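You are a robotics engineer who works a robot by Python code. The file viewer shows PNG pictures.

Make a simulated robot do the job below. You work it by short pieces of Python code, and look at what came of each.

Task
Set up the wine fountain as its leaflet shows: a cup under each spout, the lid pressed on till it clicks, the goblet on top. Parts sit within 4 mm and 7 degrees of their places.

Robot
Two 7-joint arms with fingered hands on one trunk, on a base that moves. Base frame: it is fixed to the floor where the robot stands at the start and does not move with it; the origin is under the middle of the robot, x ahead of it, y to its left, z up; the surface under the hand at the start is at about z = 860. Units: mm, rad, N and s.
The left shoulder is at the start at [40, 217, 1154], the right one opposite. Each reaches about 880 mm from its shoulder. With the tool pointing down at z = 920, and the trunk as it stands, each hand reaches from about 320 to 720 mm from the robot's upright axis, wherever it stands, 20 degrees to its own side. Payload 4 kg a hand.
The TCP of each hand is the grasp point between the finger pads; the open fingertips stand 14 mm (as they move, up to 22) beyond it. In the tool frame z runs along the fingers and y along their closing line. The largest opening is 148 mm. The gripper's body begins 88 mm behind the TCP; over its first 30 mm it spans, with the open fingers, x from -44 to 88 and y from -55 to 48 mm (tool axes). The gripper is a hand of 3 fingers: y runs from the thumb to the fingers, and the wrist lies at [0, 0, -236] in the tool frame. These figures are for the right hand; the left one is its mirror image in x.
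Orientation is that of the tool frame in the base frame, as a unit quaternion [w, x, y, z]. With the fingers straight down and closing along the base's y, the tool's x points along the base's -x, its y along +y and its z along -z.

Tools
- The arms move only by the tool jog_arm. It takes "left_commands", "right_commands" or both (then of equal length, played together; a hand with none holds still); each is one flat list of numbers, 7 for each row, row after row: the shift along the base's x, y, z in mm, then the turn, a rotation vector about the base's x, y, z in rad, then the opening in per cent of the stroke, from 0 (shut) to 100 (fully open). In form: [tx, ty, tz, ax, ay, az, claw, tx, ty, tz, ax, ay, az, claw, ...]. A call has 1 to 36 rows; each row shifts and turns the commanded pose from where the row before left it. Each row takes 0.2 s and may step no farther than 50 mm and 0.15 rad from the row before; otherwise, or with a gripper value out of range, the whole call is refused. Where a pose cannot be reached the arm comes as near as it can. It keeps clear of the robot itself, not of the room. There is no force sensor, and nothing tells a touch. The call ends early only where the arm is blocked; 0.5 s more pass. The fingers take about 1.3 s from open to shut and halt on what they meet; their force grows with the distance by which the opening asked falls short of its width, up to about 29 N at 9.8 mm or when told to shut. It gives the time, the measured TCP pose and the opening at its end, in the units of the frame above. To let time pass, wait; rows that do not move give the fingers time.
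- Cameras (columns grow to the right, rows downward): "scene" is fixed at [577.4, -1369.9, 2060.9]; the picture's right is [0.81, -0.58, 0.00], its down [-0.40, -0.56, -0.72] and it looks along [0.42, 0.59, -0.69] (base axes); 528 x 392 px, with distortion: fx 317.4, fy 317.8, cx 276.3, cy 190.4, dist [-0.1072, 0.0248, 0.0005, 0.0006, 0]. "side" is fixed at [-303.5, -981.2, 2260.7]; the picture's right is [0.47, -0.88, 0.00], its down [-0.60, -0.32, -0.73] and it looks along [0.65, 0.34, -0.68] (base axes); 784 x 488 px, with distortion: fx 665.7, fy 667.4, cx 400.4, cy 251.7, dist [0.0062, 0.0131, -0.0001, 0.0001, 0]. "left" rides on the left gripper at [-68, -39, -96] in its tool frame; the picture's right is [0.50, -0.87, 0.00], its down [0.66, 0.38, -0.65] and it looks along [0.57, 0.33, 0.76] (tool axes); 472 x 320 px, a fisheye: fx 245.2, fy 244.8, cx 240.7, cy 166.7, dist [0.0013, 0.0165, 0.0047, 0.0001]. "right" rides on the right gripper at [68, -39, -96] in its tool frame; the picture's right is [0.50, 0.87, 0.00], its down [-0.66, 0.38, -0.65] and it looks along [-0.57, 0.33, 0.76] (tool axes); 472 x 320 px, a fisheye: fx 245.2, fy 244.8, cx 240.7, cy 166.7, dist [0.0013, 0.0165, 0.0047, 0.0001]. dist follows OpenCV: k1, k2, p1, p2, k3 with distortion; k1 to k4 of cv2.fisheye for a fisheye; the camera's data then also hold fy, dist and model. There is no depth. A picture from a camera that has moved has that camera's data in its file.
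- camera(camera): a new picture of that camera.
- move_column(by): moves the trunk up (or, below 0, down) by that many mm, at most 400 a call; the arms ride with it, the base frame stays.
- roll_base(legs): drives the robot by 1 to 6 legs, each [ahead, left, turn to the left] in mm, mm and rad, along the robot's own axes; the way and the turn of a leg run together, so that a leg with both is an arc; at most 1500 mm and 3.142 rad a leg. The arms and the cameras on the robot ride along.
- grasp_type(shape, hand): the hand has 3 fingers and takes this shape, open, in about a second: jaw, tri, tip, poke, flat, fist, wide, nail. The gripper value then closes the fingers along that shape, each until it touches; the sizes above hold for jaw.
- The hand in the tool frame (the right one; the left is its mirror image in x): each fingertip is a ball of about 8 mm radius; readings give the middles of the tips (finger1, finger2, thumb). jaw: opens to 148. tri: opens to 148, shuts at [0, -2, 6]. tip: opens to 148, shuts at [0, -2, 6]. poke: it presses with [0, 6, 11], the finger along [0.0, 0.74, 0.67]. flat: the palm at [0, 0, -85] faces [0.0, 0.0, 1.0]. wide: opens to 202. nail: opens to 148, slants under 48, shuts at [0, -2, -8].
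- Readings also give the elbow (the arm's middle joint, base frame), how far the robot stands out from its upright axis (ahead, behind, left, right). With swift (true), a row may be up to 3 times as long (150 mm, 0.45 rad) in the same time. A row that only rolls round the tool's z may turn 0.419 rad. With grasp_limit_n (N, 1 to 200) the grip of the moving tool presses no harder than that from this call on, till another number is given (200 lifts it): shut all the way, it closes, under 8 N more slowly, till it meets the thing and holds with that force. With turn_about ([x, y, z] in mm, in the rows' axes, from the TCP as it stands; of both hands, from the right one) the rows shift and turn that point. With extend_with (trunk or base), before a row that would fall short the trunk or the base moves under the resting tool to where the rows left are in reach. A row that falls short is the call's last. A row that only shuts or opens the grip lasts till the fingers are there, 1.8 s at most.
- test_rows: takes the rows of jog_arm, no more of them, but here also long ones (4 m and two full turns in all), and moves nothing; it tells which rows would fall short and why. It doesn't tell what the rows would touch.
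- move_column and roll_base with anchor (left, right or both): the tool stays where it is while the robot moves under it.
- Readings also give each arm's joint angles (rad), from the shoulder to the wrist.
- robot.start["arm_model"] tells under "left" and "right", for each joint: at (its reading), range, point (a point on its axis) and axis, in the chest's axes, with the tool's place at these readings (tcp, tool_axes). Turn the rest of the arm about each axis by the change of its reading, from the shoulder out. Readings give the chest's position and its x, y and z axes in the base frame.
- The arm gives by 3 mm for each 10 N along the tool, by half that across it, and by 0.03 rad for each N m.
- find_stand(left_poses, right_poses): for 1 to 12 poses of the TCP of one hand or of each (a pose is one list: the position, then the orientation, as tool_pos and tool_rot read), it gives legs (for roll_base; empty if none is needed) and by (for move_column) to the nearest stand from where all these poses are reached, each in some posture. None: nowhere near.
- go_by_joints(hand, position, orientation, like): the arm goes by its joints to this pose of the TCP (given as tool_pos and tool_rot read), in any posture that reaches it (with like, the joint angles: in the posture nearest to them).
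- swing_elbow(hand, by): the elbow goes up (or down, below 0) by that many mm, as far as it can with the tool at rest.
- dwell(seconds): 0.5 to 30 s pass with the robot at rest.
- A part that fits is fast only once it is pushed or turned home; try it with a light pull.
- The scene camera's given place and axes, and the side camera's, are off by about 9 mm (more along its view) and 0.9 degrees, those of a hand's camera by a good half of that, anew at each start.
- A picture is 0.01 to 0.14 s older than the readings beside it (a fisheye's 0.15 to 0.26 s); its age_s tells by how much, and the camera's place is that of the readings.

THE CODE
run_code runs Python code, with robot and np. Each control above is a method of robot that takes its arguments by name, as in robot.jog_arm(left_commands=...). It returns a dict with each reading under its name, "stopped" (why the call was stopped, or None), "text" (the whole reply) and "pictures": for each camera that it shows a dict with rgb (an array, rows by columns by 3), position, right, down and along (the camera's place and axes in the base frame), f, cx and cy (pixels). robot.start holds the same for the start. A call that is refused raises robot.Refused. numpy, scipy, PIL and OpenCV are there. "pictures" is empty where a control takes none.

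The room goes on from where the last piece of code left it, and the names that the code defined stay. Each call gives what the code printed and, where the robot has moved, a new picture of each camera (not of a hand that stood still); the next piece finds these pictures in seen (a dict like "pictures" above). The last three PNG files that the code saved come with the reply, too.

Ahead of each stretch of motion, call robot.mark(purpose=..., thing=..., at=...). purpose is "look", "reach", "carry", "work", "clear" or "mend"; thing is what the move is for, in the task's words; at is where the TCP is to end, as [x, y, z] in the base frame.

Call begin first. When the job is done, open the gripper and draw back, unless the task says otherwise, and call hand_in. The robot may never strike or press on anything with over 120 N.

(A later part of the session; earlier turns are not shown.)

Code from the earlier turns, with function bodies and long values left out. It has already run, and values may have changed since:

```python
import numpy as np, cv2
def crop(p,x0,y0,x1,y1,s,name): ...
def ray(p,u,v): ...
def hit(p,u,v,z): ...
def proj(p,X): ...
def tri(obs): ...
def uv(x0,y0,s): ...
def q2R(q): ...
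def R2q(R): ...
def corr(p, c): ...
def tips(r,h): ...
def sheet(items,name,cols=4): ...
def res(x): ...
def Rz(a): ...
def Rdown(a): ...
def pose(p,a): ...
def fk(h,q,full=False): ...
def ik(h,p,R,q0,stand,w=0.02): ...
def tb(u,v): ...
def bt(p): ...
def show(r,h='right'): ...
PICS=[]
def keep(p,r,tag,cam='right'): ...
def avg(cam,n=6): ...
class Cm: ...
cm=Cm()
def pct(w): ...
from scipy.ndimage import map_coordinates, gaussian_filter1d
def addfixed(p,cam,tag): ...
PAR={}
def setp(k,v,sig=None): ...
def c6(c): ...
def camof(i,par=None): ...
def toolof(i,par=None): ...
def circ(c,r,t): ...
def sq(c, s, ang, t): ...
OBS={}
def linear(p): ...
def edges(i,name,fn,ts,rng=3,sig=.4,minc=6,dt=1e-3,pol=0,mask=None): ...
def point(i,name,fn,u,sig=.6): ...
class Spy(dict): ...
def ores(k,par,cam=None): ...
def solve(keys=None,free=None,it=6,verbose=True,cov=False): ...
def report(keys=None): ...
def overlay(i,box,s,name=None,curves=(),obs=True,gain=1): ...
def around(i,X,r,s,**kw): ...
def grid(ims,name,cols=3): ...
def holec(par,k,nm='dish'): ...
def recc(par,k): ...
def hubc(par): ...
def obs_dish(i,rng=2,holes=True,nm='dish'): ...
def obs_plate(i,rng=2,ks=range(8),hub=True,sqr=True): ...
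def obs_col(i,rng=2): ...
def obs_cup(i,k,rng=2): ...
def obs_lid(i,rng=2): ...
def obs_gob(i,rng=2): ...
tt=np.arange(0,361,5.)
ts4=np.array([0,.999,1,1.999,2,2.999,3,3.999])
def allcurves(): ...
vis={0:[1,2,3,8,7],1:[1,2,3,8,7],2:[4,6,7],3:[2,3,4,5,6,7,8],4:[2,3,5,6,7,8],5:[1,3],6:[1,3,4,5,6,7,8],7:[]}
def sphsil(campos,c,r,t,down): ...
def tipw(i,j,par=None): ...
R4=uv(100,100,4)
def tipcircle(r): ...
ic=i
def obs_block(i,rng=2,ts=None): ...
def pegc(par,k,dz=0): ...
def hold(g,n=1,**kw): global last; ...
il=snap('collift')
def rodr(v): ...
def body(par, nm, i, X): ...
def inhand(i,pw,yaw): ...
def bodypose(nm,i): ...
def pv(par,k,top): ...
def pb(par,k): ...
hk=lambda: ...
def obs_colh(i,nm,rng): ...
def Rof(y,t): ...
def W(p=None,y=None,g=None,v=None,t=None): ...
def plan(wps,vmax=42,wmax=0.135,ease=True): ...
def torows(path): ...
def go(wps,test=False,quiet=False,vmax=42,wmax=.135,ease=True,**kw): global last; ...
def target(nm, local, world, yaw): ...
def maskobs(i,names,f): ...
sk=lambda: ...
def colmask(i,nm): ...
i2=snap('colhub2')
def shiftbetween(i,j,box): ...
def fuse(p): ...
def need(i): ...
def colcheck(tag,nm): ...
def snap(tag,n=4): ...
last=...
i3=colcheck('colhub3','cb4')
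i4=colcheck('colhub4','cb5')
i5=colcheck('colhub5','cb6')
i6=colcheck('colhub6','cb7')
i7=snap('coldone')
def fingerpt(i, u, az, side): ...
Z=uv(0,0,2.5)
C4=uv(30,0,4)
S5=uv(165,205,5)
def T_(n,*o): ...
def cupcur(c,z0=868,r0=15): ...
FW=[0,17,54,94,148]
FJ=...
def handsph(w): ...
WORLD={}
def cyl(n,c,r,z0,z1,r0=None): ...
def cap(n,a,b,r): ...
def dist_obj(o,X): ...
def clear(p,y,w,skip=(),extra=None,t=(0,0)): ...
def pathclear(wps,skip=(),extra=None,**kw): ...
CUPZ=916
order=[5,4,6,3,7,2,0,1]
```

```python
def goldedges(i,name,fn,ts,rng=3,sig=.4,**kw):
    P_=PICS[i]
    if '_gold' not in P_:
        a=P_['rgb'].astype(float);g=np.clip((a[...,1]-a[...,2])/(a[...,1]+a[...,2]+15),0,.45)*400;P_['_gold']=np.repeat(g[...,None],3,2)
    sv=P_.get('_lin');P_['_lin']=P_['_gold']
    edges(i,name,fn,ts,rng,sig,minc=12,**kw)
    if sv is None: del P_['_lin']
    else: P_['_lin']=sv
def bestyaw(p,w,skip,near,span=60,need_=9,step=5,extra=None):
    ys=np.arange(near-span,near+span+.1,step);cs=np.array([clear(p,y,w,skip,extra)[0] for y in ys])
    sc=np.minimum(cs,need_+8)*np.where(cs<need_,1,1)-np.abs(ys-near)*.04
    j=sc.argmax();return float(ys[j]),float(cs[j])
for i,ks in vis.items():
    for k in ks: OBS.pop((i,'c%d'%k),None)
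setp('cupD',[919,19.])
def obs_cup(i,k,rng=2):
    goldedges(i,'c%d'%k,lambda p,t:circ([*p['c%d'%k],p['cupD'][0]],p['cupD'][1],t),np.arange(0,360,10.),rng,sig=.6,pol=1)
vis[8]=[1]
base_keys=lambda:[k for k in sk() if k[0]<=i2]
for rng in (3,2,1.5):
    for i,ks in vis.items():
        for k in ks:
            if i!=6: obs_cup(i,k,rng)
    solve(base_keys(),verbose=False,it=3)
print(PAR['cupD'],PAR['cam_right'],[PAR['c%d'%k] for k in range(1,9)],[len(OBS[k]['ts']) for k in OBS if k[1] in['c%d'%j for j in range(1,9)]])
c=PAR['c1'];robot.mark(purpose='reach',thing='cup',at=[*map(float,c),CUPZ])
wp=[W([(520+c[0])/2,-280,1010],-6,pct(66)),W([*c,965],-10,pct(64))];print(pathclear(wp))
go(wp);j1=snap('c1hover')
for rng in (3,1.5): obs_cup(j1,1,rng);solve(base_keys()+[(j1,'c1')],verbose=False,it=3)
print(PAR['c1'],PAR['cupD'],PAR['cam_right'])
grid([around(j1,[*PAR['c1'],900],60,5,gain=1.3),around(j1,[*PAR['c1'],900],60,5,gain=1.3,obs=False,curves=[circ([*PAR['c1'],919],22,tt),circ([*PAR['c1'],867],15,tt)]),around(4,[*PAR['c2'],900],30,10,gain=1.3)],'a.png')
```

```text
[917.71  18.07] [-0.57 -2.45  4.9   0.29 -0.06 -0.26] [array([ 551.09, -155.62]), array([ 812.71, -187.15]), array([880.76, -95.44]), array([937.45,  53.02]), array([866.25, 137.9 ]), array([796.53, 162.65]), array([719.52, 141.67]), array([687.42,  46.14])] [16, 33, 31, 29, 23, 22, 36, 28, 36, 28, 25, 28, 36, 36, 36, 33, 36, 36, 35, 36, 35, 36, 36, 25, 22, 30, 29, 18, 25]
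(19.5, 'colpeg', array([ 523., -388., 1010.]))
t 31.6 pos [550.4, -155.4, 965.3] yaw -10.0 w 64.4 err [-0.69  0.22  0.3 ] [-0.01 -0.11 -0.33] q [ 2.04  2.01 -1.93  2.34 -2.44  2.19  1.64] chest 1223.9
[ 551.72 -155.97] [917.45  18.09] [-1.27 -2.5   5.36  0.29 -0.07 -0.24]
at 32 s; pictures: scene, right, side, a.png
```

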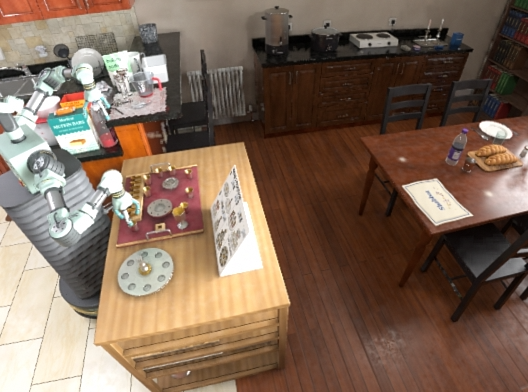

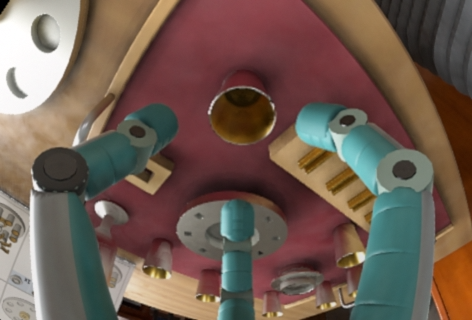

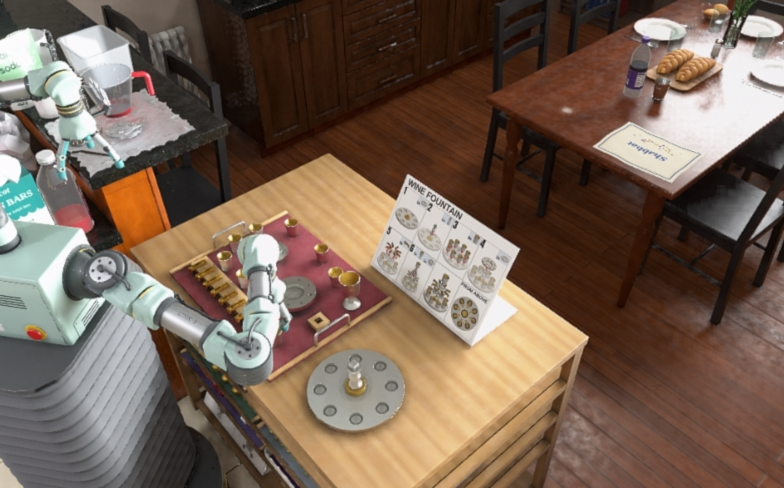

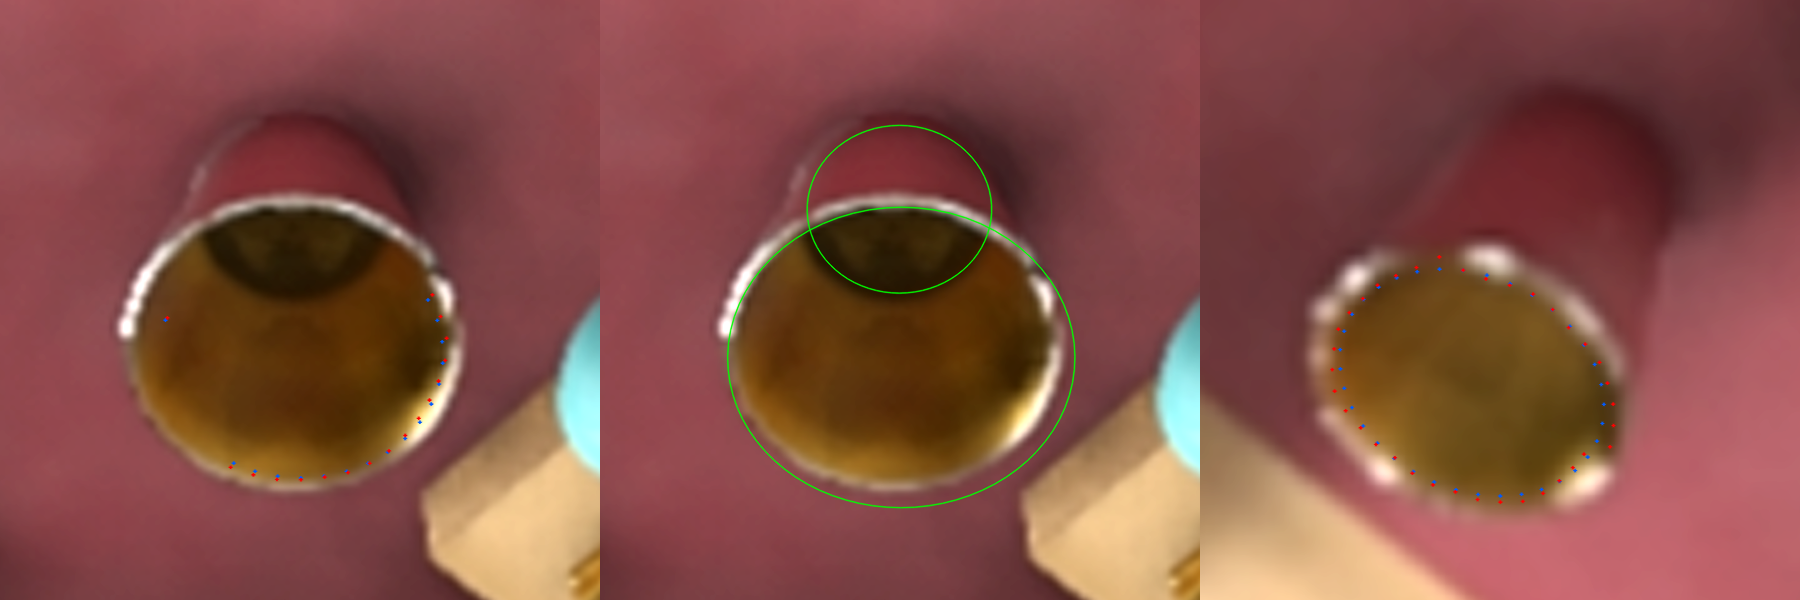

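```python
def fingermask(i):
    if '_fm' not in PICS[i]:
        rgb=PICS[i]['rgb'].astype(int);fm=((rgb[...,1]-rgb[...,0]>25)&(rgb[...,2]-rgb[...,0]>20)).astype(np.uint8);PICS[i]['_fm']=cv2.dilate(fm,np.ones((7,7),np.uint8))
    return PICS[i]['_fm']
def ridge(i,name,fn,ts,rng=3,sig=.4,minc=4,ch=2,sg=8):
    need(i);p=camof(i);ts=np.array(ts,float)
    u=proj(p,fn(PAR,ts));t=proj(p,fn(PAR,ts+1e-3))-u;t/=np.linalg.norm(t,axis=1)[:,None];n=np.stack([t[:,1],-t[:,0]],1)
    im=PICS[i]['rgb'][...,ch].astype(float);H,W_=im.shape;s=np.arange(-rng-3,rng+3.01,.1);prof=0
    for o in (-.7,0,.7):
        xy=u[:,None,:]+s[None,:,None]*n[:,None,:]+o*t[:,None,:];prof=prof+map_coordinates(im,[xy[...,1],xy[...,0]],order=1,mode='nearest')/3
    g=-gaussian_filter1d(prof,sg,axis=1,order=2)*100
    g2=g[:,30:-30];k=g2.argmax(1);best=g2.max(1);off=s[30:-30][k];e=u+off[:,None]*n
    ok=(best>minc)&(k>0)&(k<g2.shape[1]-1)&(u[:,0]>3)&(u[:,0]<W_-4)&(u[:,1]>3)&(u[:,1]<H-4)
    if PICS[i]['cam']=='right': ok&=fingermask(i)[np.clip(e[:,1].astype(int),0,H-1),np.clip(e[:,0].astype(int),0,W_-1)]==0
    if ok.sum(): OBS[(i,name)]=dict(fn=fn,ts=ts[ok],uv=e[ok],n=n[ok],sig=sig)
    else: OBS.pop((i,name),None)
for k in list(OBS):
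    if k[1] in ['c%d'%j for j in range(1,9)]+['gob']: del OBS[k]
solve(base_keys(),verbose=False,it=5);print(PAR['cam_right'])
for k,c in zip(range(1,9),[(547.4,-155.9),(807.2,-186.1),(875.4,-95.5),(932,52),(861.9,136.4),(792.2,161.5),(715.9,140.7),(684.8,45.5)]): setp('c%d'%k,c)
setp('cupD',[919,21.]);PAR['n%d'%j1][:]=0
def obs_cup(i,k,rng=2): ridge(i,'c%d'%k,lambda p,t:circ([*p['c%d'%k],p['cupD'][0]],p['cupD'][1],t),np.arange(0,360,10.),rng,sig=.7)
def obs_gob(i,rng=2): ridge(i,'gob',lambda p,t:circ(p['gob'],p['gob'][3],t),np.arange(0,360,10.),rng,sig=.7)
vis[j1]=[1];BK=set(range(i2+1))|{j1}
base_keys=lambda:[k for k in sk() if k[0] in BK]
for rng in (3,2,1.5):
    for i,ks in vis.items():
        for k in ks: obs_cup(i,k,rng)
    for i in (0,1,5,6): obs_gob(i,rng)
    obs_dish(j1,rng,holes=False);maskobs(j1,['dishO'],lambda u:u[:,1]>215)
    solve(base_keys(),verbose=False,it=3)
print(PAR['cupD'],PAR['cam_right'],PAR['gob'],[PAR['c%d'%k] for k in range(1,9)],PAR['plate'],PAR['n%d'%j1])
grid([around(j1,[*PAR['c1'],900],60,5,gain=1.3),around(j1,[*PAR['c1'],900],60,5,gain=1.3,obs=False,curves=[circ([*PAR['c1'],PAR['cupD'][0]],22,tt),circ([*PAR['c1'],867],15,tt)]),around(4,[*PAR['c2'],900],30,10,gain=1.3)],'a.png')
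```

```text
[ 1.08 -4.27  3.09  0.29  0.01 -0.28]
[917.47  20.72] [ 0.75 -4.68  4.21  0.3  -0.01 -0.26] [ 759.93 -265.11  973.49   28.38] [array([ 547.13, -156.02]), array([ 809.98, -186.85]), array([878.49, -96.21]), array([934.47,  51.47]), array([864.69, 135.83]), array([793.6, 161.1]), array([716.62, 140.62]), array([684.23,  45.34])] [ 517.76 -421.6   875.43   30.99] [-0.59 -0.09 -0.37 -0.03  0.01  0.05]
at 32 s; pictures: a.png
```

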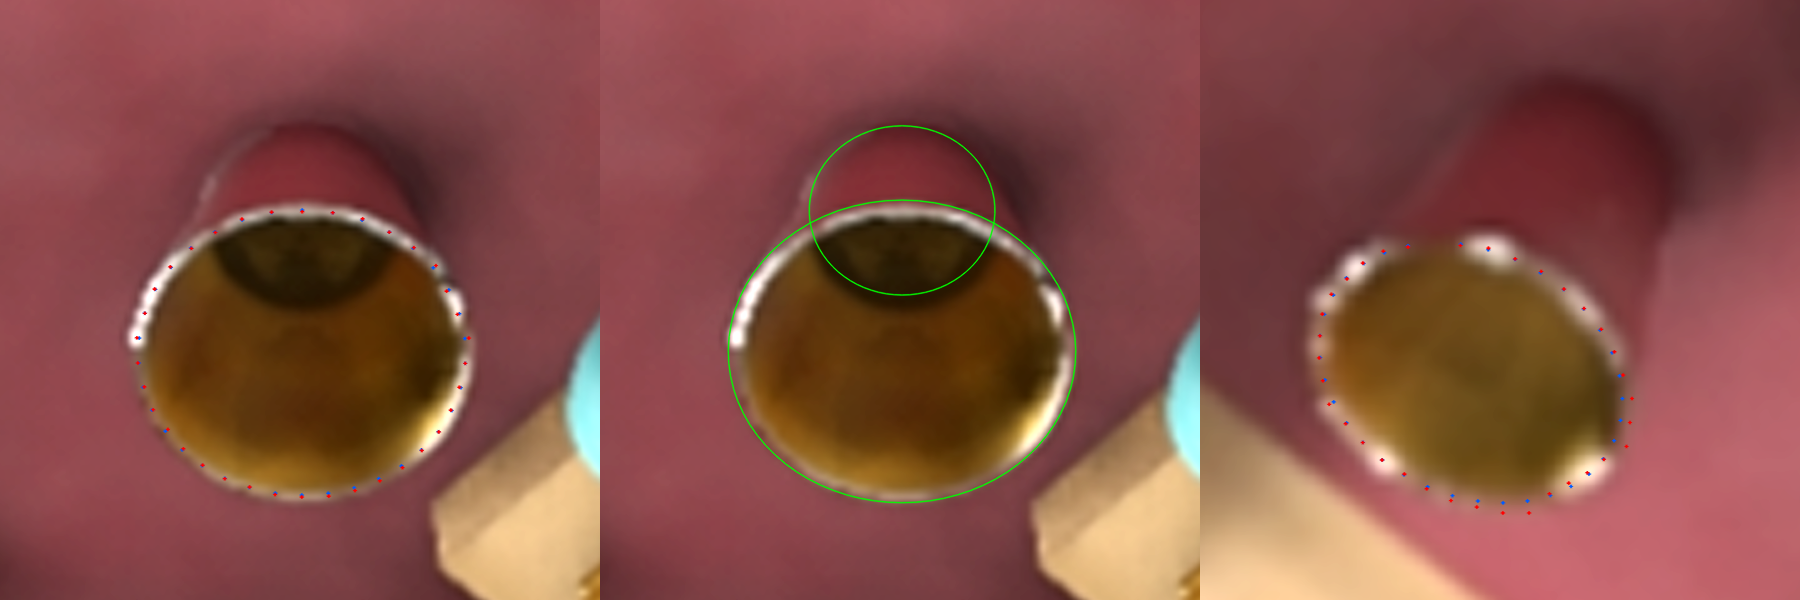

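```python
CUPZ=914.5
for k in range(1,9): cyl('c%d'%k,PAR['c%d'%k],21.8,866,918.5,15)
cyl('gob',PAR['gob'],29.5,866,975)
c=PAR['c1']
go([W([*c,CUPZ],g=pct(58),v=22)]);j2=snap('c1pre')
hold(0,grasp_limit_n=8);j3=snap('c1grip')
robot.mark(purpose='carry',thing='cup',at=[*map(float,recc(PAR,5)[:2]),920])
go([W(cm.p+[0,0,50],v=25)]);j4=snap('c1lift');print(last['right_fingertips'])
grid([overlay(k,(160,70,320,240),4,obs=False,gain=1.2) for k in (j2,j3,j4)],'a.png')
```

```text
t 32.8 pos [546.0, -156.4, 915.3] yaw -10.0 w 58.3 err [-1.13 -0.38  0.8 ] [-0.01 -0.11 -0.33] q [ 2.05  2.05 -2.12  2.32 -2.47  1.99  1.73] chest 1222.4
t 34.4 stop None pos [545.9, -156.6, 915.0] yaw,ty,tx [-10.33  -0.11  -0.01] w 36.8 q [2.047, 2.047, -2.124, 2.323, -2.468, 1.986, 1.726] chest [217.1, 256.7, 1222.5]
   tips [[24.1, 13.2, 4.8], [-21.7, 13.0, 4.4], [0.1, -24.9, 5.6]] (array([1.25, 0.98]), np.float64(25.908475132010818), np.float64(4.933333333333333))
t 35.4 pos [545.6, -154.9, 965.0] yaw -10.0 w 36.9 err [-1.53  1.12  0.5 ] [-0.01 -0.11 -0.33] q [ 1.98  2.02 -1.89  2.35 -2.4   2.13  1.67] chest 1222.6
[[24.1, 13.2, 4.8], [-21.7, 13.0, 4.4], [-0.1, -24.1, 4.6]]
at 35 s; pictures: scene, right, side, a.png
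```

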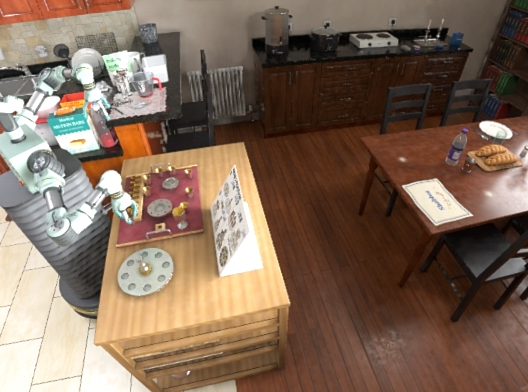

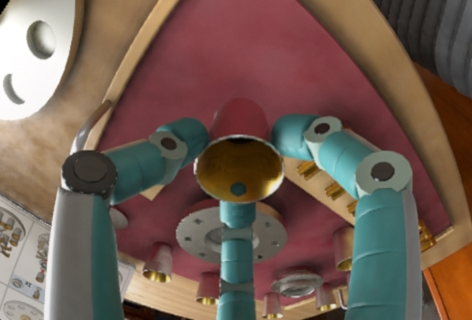

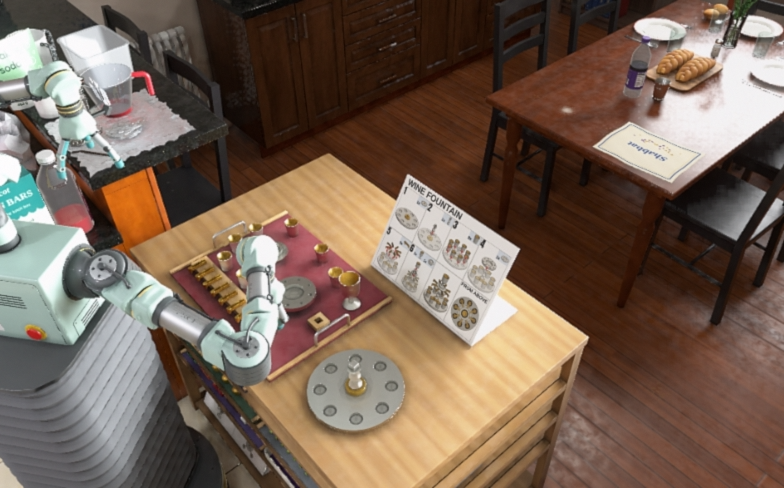

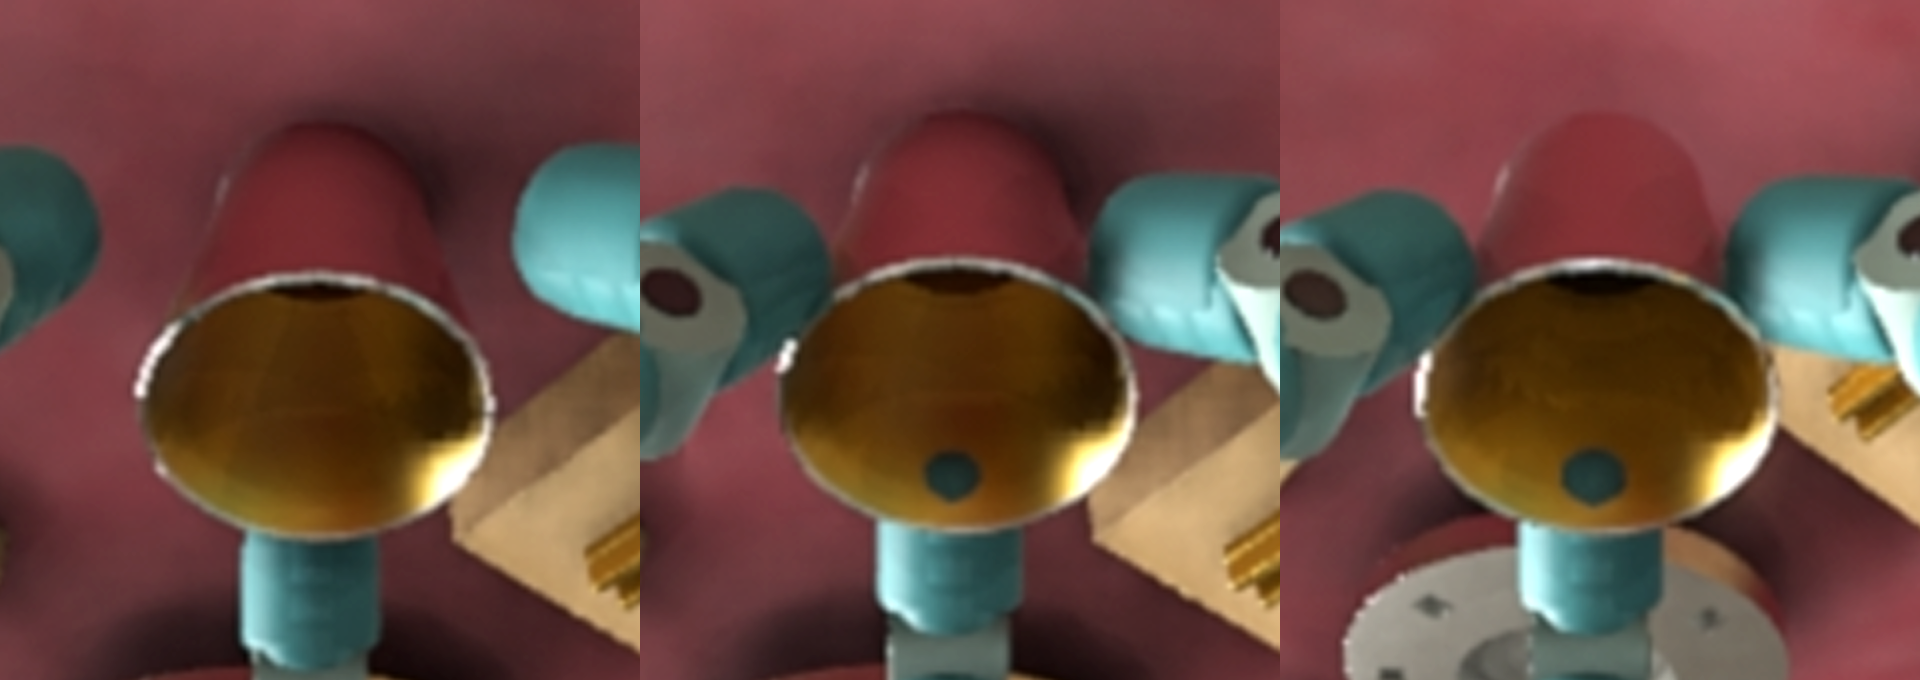

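```python
setp('cupS',[-51.5,15.],[2,1])
def obs_cuph(i,nm,rng):
    ridge(i,'h_rim',lambda p,t:body(p,nm,i,circ([0,0,0],p['cupD'][1],t)),np.arange(0,360,8.),rng,sig=.5)
    edges(i,'h_base',lambda p,t:body(p,nm,i,circ([0,0,p['cupS'][0]],p['cupS'][1],t)),np.arange(155,266,6.),rng,sig=.5,minc=2)
def fitcup(i,nm,init,pri=[3,3,2,4,4,.01]):
    setp(nm,init,pri)
    for rng in (5,3,1.5):
        obs_cuph(i,nm,rng);solve([k for k in hk() if k[0]==i],[nm],verbose=False)
    return PAR[nm]
u0=inhand(j2,[*PAR['c1'],PAR['cupD'][0]],0);u0[5]=0;setp('u0',u0,[.4,.4,.4,.05,.05,.01]);print(u0)
for rng in (3,1.5): obs_cuph(j2,'u0',rng);solve([k for k in hk() if k[0]==j2],['u0','cupS'],verbose=rng<2)
print(fitcup(j4,'u1',PAR['u0']))
grid([overlay(k,(180,80,300,220),5,gain=1.2) for k in (j2,j4)],'b.png',2)
CUPX=np.array([[0,0,z,r_] for z,r_ in [(0,20),(15,19),(28,17),(36,14)]]+[[12*np.cos(a),12*np.sin(a),45,4] for a in np.arange(0,6.28,.785)])
def arc(pend,yend,gend=None,extra=None,skip=(),margin=14,zmin=None,tend=None,up=25):
    p0=cm.p.copy();pend=np.array(pend,float);D=pend-p0;L=np.linalg.norm(D[:2]);g0=cm.g;gend=g0 if gend is None else gend
    t0=cm.t.copy();tend=t0 if tend is None else np.array(tend,float)
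    zb=max(p0[2],pend[2]) if zmin is None else zmin
    for zt in np.arange(zb,1200,10):
        for k in (1.,.5,.15):
            fa=min(.4,k*max(zt-p0[2],0)/L);fb=min(.4,k*max(zt-pend[2],0)/L);wp=[]
            for f in (fa,1-fb):
                q=p0+D*f;q[2]=zt
                if 1e-3<f<1-1e-3: wp.append(W(q,cm.yaw+(yend-cm.yaw)*np.clip((f-.05)/.9,0,1),g0+(gend-g0)*f,t=t0+(tend-t0)*f))
            wp.append(W(pend,yend,gend,t=tend))
            c=pathclear(wp,skip,extra)
            ce=min(clear(pend,yend,gend*1.48,skip,extra,tend)[0],clear(p0,cm.yaw,g0*1.48,skip,extra,t0)[0])
            if c[0]>=min(margin,ce-1): return wp,c
    raise RuntimeError('no path')
del WORLD['c1']
rc=recc(PAR,5);yy,cl=bestyaw([rc[0],rc[1],921],54,[],-10,span=40);print(yy,cl)
cm.g=pct(40)
wp,c=arc([rc[0],rc[1],rc[2]+49+22],yy,extra=CUPX);print(wp,c)
cm.g=0
for w_ in wp: w_['g']=0
go(wp);j5=snap('c1rec')
overlay(j5,(0,0,472,320),2.5,'a.png',curves=allcurves()[1:3]+allcurves()[15:23]);
```

```text
[1.4  0.61 2.72 0.01 0.03 0.  ]
cupS [-52.11  14.88] +- [1.21 0.51]
u0 [ 0.98 -0.3   3.3   0.02  0.02  0.  ] +- [0.13 0.09 0.17 0.05 0.05 0.01]
[-0.93 -1.26  4.12  0.94  0.06  0.  ]
-10.0 28.5
[{'p': array([ 541.39, -195.6 , 1044.5 ]), 'y': np.float64(-10.0), 'g': np.float64(27.027027027027028), 'v': None, 't': array([0., 0.])}, {'p': array([ 503.04, -460.22, 1044.5 ]), 'y': np.float64(-10.0), 'g': np.float64(27.027027027027028), 'v': None, 't': array([0., 0.])}, {'p': array([ 496.01, -508.75,  946.43]), 'y': -10.0, 'g': 27.027027027027028, 'v': None, 't': array([0., 0.])}] (19.4, 'plate', array([ 496., -509.,  946.]))
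t 39.0 pos [495.5, -507.9, 947.2] yaw -10.0 w 37.1 err [-0.51  0.85  0.77] [-0.01 -0.11 -0.33] q [ 1.79  2.   -1.75  0.98 -2.25  1.86  0.44] chest 1229.4
at 39 s; pictures: scene, right, side, b.png, a.png
```

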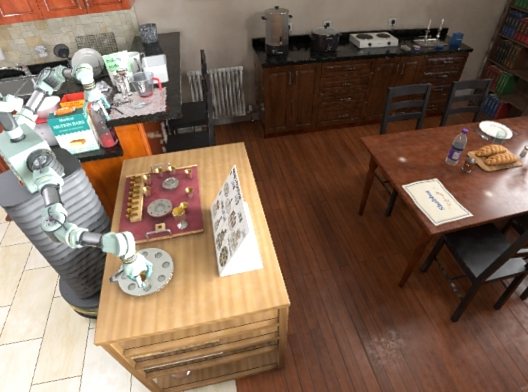

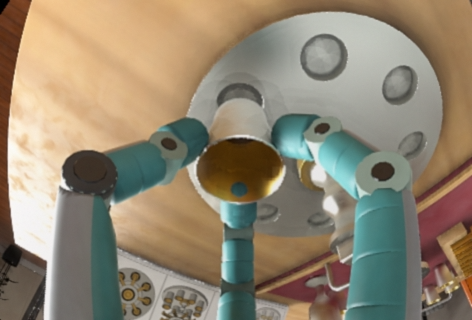

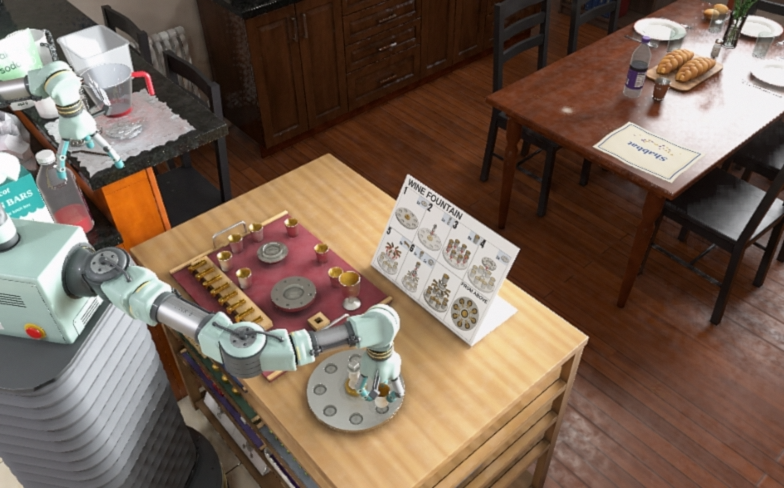

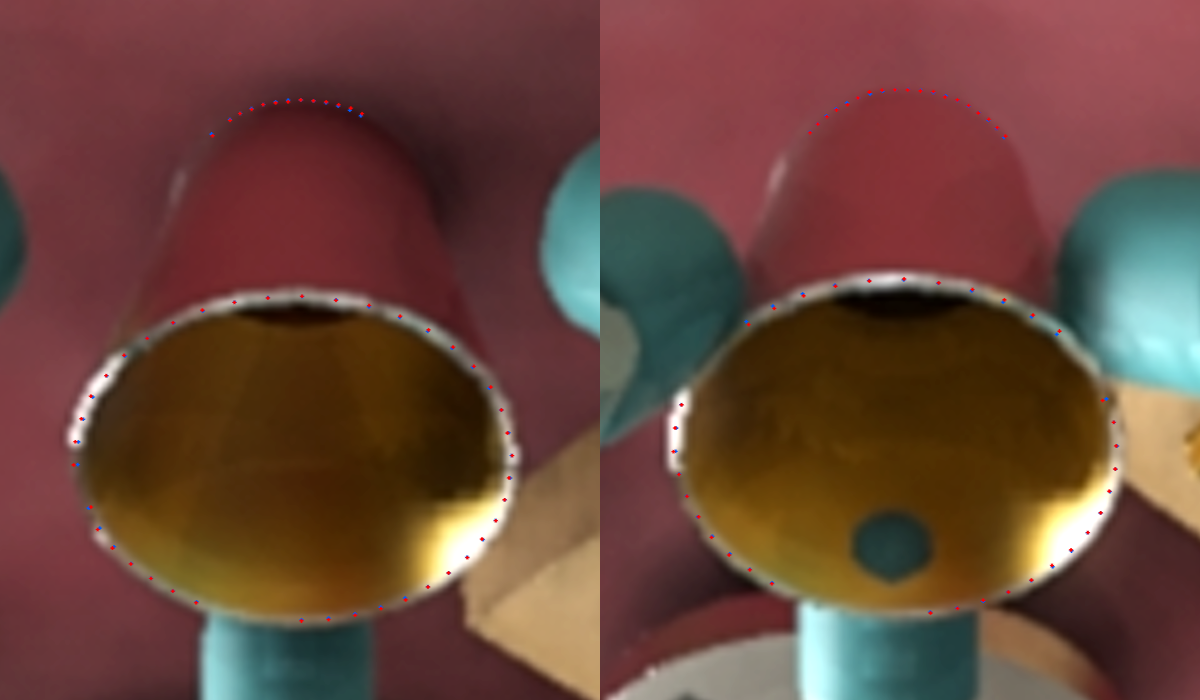

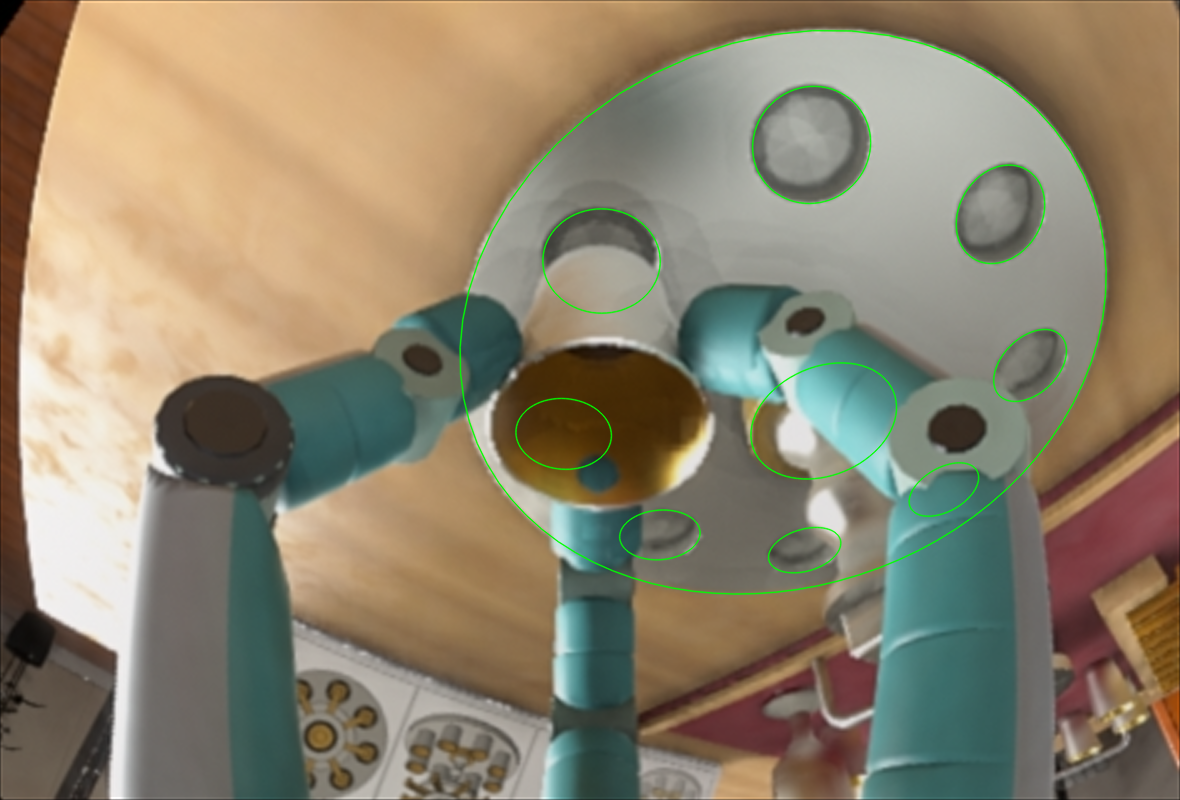

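```python
class Alias:
    def __init__(s,par,m): s.par,s.m=par,m
    def __getitem__(s,k): return s.par[s.m.get(k,k)]
    def get(s,k,d=None): return s.par.get(s.m.get(k,k),d)
    def __contains__(s,k): return s.m.get(k,k) in s.par
def retire(name,new,keys):
    PAR[new]=PAR[name].copy()
    for k in keys:
        o=OBS[k];o['fn']=(lambda f:lambda p,t:f(Alias(p,{name:new}),t))(o['fn'])
for k in list(OBS):
    if k[0] in (i3,i4,i5,i6): del OBS[k]
retire('plate','plate0',[k for k in OBS if k[1].startswith(('plO','rec','hub'))])
def visible(i,X,held=None,skip=()):
    c=camof(i)['position'];tp,tR=toolof(i);S_=handsph(PICS[i]['w']);S_=S_[:-2]
    if held is not None: S_=np.vstack([S_,held])
    Cc=tp+S_[:,:3]@tR.T;d=X-c;L=np.linalg.norm(d,axis=1);d=d/L[:,None]
    s_=d@(Cc-c).T;dist2=((Cc-c)**2).sum(1)[None]-s_**2
    ok=~((dist2<(S_[:,3]+2.5)**2)&(s_<L[:,None])&(s_>0)).any(1)
    fr=np.linspace(5,1,1)
    st_=np.arange(8,150,3.);Q=(X[:,None,:]-d[:,None,:]*st_[None,:,None]).reshape(-1,3)
    for n,o in WORLD.items():
        if n in skip or n.startswith('leaf'): continue
        ok&=(dist_obj(o,Q).reshape(len(X),-1)>1.5).all(1)
    return ok
def vismask(i,names,held=None,skip=()):
    for k in list(OBS):
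        if k[0]==i and k[1].startswith(tuple(names)):
            o=OBS[k];ok=visible(i,o['fn'](PAR,o['ts']),held,skip)
            if ok.sum()<2: del OBS[k];continue
            for a in ('ts','uv','n'): o[a]=o[a][ok]
FILLED=[]
def see_plate(i,held=None,glob=True):
    for rng in (2.5,1.5):
        obs_plate(i,rng,ks=[k for k in range(8) if k not in FILLED],hub=False,sqr=False);vismask(i,['plO','rec'],held,['plate'])
        solve([k for k in sk() if k[0]==i],['n%d'%i] ,verbose=False,it=3)
    BK.add(i)
    if glob: solve(base_keys(),verbose=False,it=2)
see_plate(i7,glob=False);see_plate(j5,CUPX);print(PAR['plate'],PAR['plate0'],PAR['cam_right'],PAR['n%d'%j5])
def cupoff(i,k,init):
    nm='u%d'%i;b=fitcup(i,nm,init,[1.5,1.5,1,2,2,.01]);O,R_=bodypose(nm,i);d=O+R_@[0,0,PAR['cupS'][0]]-recc(PAR,k)
    print('  in hand',b,'base-recess',d,'lean',np.degrees(R_[:2,2]));return d,b
d,b=cupoff(j5,5,PAR['u1'])
overlay(j5,(160,0,460,240),3.5,'a.png');
```

```text
[ 517.62 -422.42  875.12   31.04] [ 518.02 -421.5   875.49   30.99] [ 0.76 -4.59  4.38  0.26 -0.03 -0.28] [-0.23 -0.19 -0.44 -0.02 -0.02  0.01]
  in hand [-1.17 -1.15  4.97 -0.25 -0.63  0.  ] base-recess [-1.72 -0.56 24.36] lean [-0.65  0.44]
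at 39 s; pictures: a.png
```

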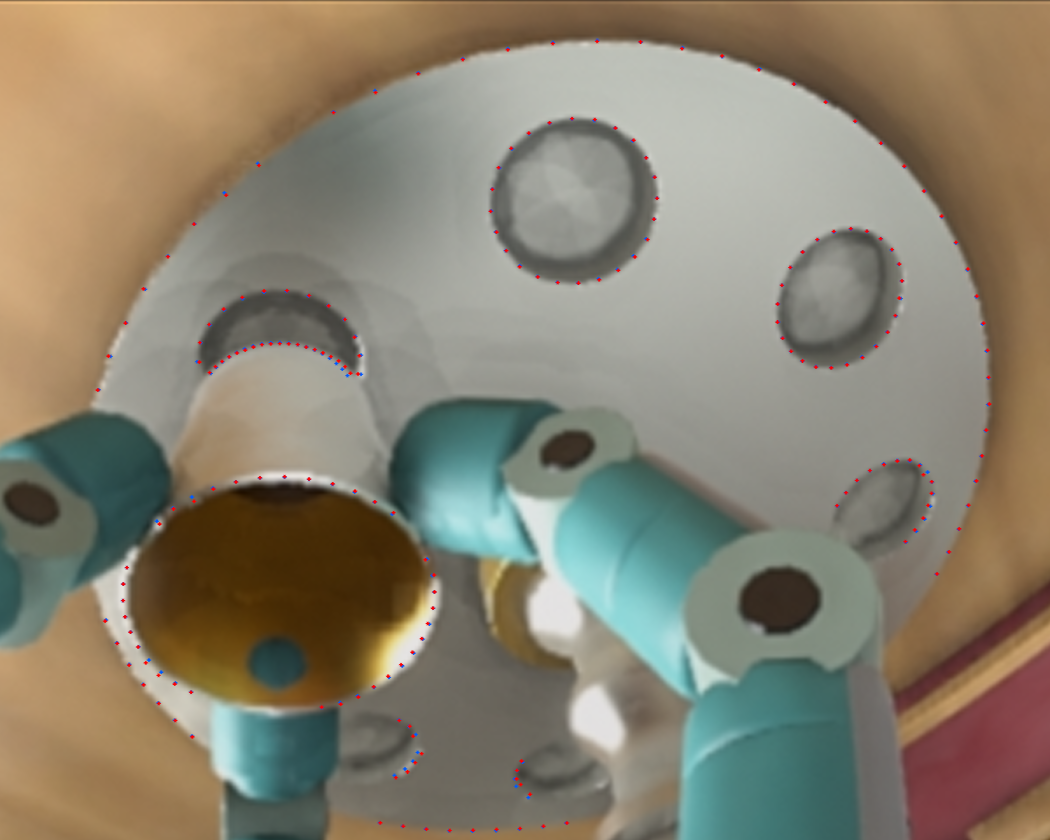

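```python
go([W(cm.p+[-d[0],-d[1],-d[2]+4],v=15),W(cm.p+[-d[0],-d[1],-d[2]-4.5],v=4.5)]);j6=snap('c1down')
see_plate(j6,CUPX,glob=False);BK.discard(j6);d,b=cupoff(j6,5,b);print(toolof(j6)[0]-cm.p)
overlay(j6,(170,50,380,220),5,'a.png');
```

```text
t 40.6 pos [496.7, -509.4, 917.6] yaw -10.0 w 37.0 err [-1.03 -1.21  0.03] [-0.01 -0.11 -0.33] q [ 1.88  2.   -1.87  0.95 -2.22  1.78  0.47] chest 1229.4
  in hand [-0.64 -1.03  4.63 -1.22 -3.01  0.  ] base-recess [ 2.18 -1.97 -5.17] lean [-2.76  1.78]
[-1.3  -0.85 -0.23]
at 41 s; pictures: scene, right, side, a.png
```

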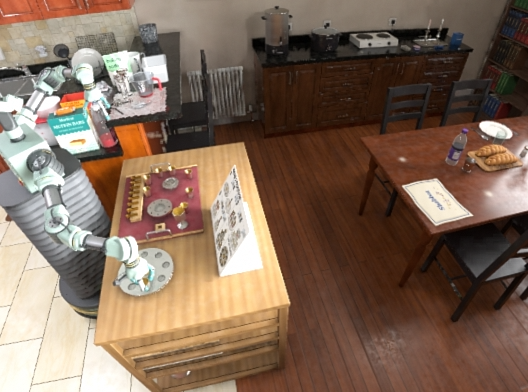

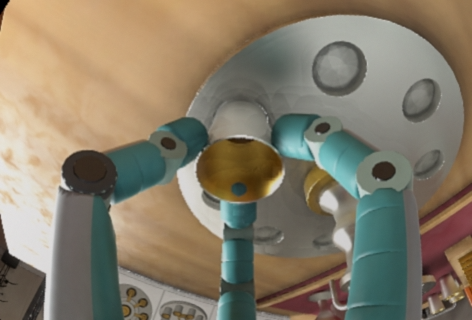

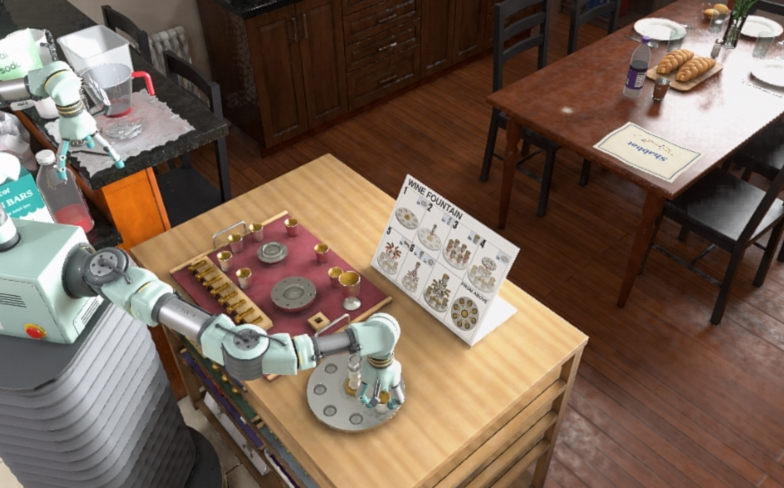

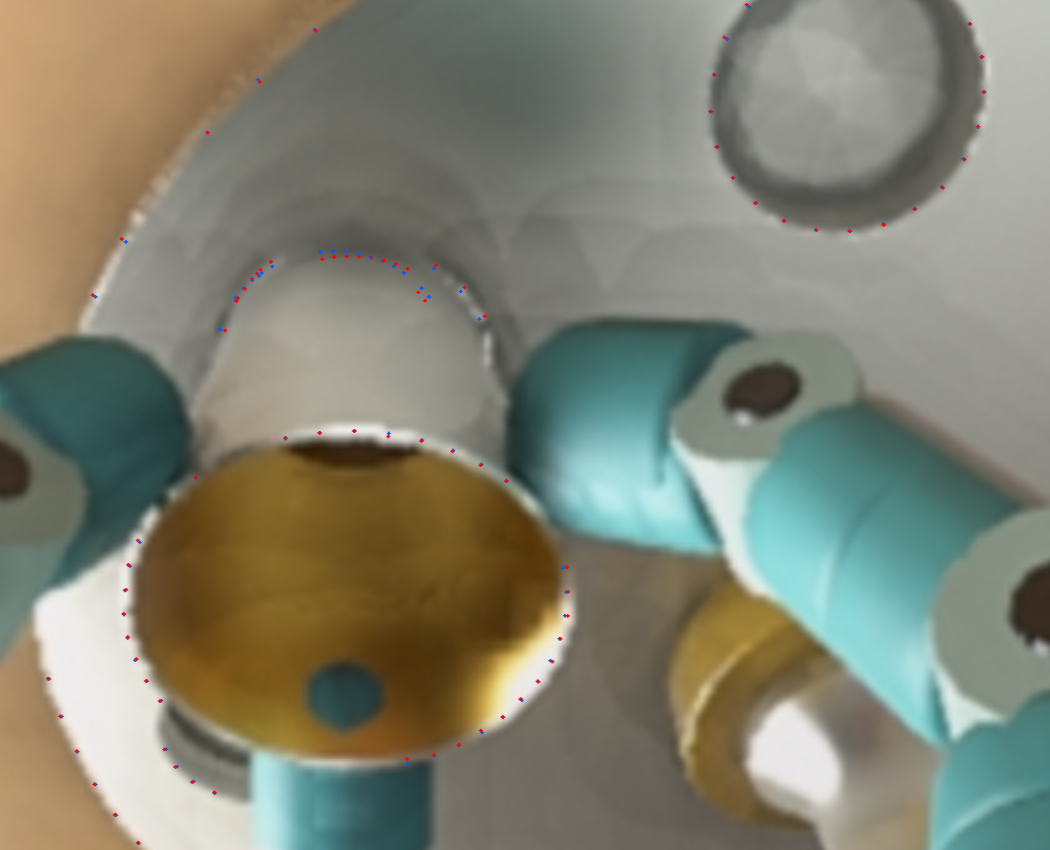

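```python
grid([around(j6,recc(PAR,k),34,8,obs=False,curves=[circ(recc(PAR,k)-[0,0,h],16.3,tt)]) for k in (4,3) for h in (4,6,8)],'a.png')
```

```text
at 41 s; pictures: a.png
```

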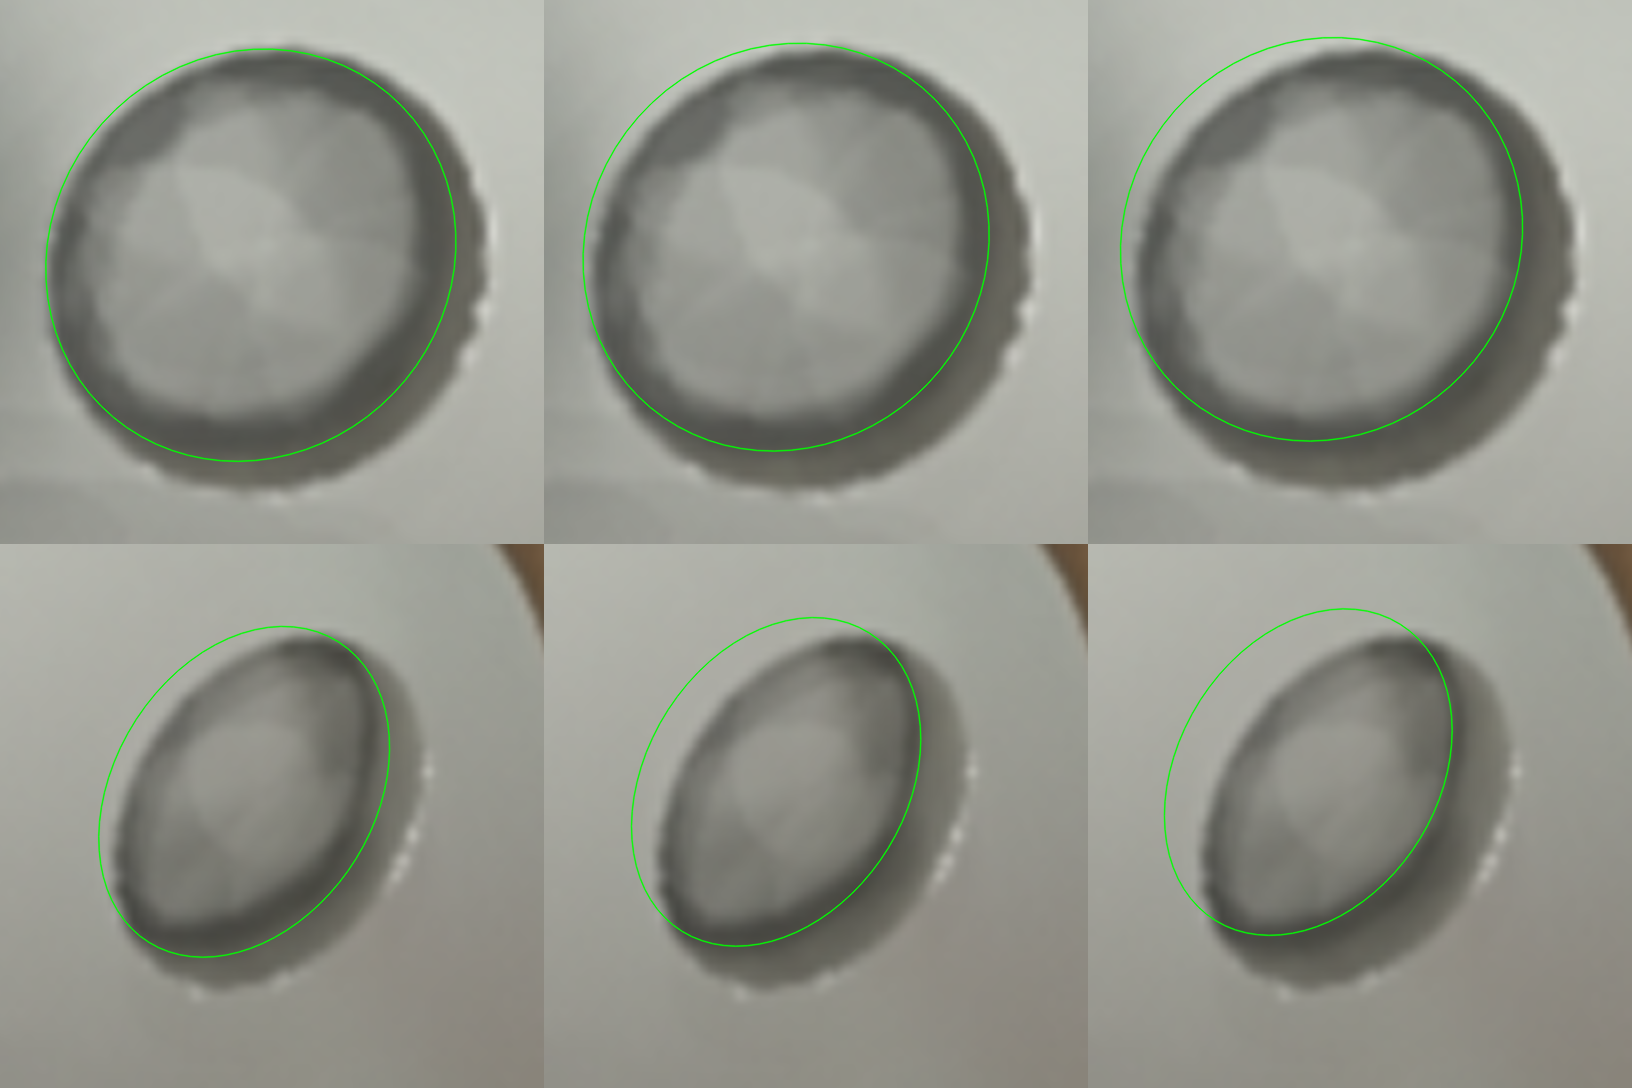

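```python
def release_cup(k):
    robot.mark(purpose='clear',thing='cup',at=[*map(float,cm.p[:2]),float(cm.p[2]+35)])
    go([W(g=pct(52))],quiet=True)
    c=recc(PAR,k);cyl('p%d'%k,c,21.8,870,923,15);FILLED.append(k)
    i=snap('rel%d'%k);setp('p%d'%k,[c[0],c[1],c[2]+46.5],[3,3,3])
    for rng in (4,1.5):
        ridge(i,'p%d'%k,lambda p,t:circ(p['p%d'%k],p['cupD'][1],t),np.arange(0,360,8.),rng,sig=.5)
        see_plate(i,None,glob=False);BK.discard(i);solve([(i,'p%d'%k)],['p%d'%k],verbose=False)
    print('  placed',k,'rim-recess',PAR['p%d'%k]-c);return i
def to_cup(k,knext,near=None):
    c=PAR['c%d'%k];rc=recc(PAR,knext)
    yp,cp=bestyaw([rc[0],rc[1],917],52,[],cm.yaw if near is None else near,span=50)
    y,cl=bestyaw([*c,CUPZ],57,['c%d'%k],(yp+cm.yaw)/2,span=50);print('  yaw pick',y,cl,'place',yp,cp)
    robot.mark(purpose='reach',thing='cup',at=[*map(float,c),CUPZ])
    sv=(cm.p.copy(),cm.g);up=W(cm.p+[0,0,28],v=20);cm.p=cm.p+[0,0,28]
    wp,cc=arc([*c,950],y,pct(58));cm.p=sv[0];print('  path',cc,[w_['p'].round() for w_ in wp])
    go([up]+wp);i=snap('hov%d'%k)
    for rng in (4,1.5):
        obs_cup(i,k,rng);solve([(i,'c%d'%k)],['c%d'%k],verbose=False)
    BK.add(i);print('  cup',PAR['c%d'%k],'moved',PAR['c%d'%k]-c,'n',len(OBS[(i,'c%d'%k)]['ts']),'res',np.abs(ores((i,'c%d'%k),PAR)).mean()*.7)
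    return i,yp
jr=release_cup(5)
jh,yp=to_cup(2,4)
grid([around(jr,PAR['p5'],70,4),around(jh,[*PAR['c2'],917],70,4)],'a.png',2)
```

```text
placed 5 rim-recess [ 0.25  0.22 42.54]
  yaw pick 7.5 19.110698654343025 place -25.0 13.755868488060647
  path (9.5, 'colpeg', array([ 551., -453., 1000.])) [array([ 517., -489., 1000.]), array([ 793., -205., 1000.]), array([ 810., -187.,  950.])]
t 45.6 pos [809.7, -186.8, 950.5] yaw 7.5 w 57.2 err [-0.64 -0.03  0.5 ] [-0.11 -0.01  0.07] q [ 1.56  1.33 -1.7   1.31 -2.07  1.72  1.2 ] chest 1230.6
  cup [ 810.46 -186.11] moved [0.12 0.67] n 36 res 0.4383965279824196
at 46 s; pictures: scene, right, side, a.png
```

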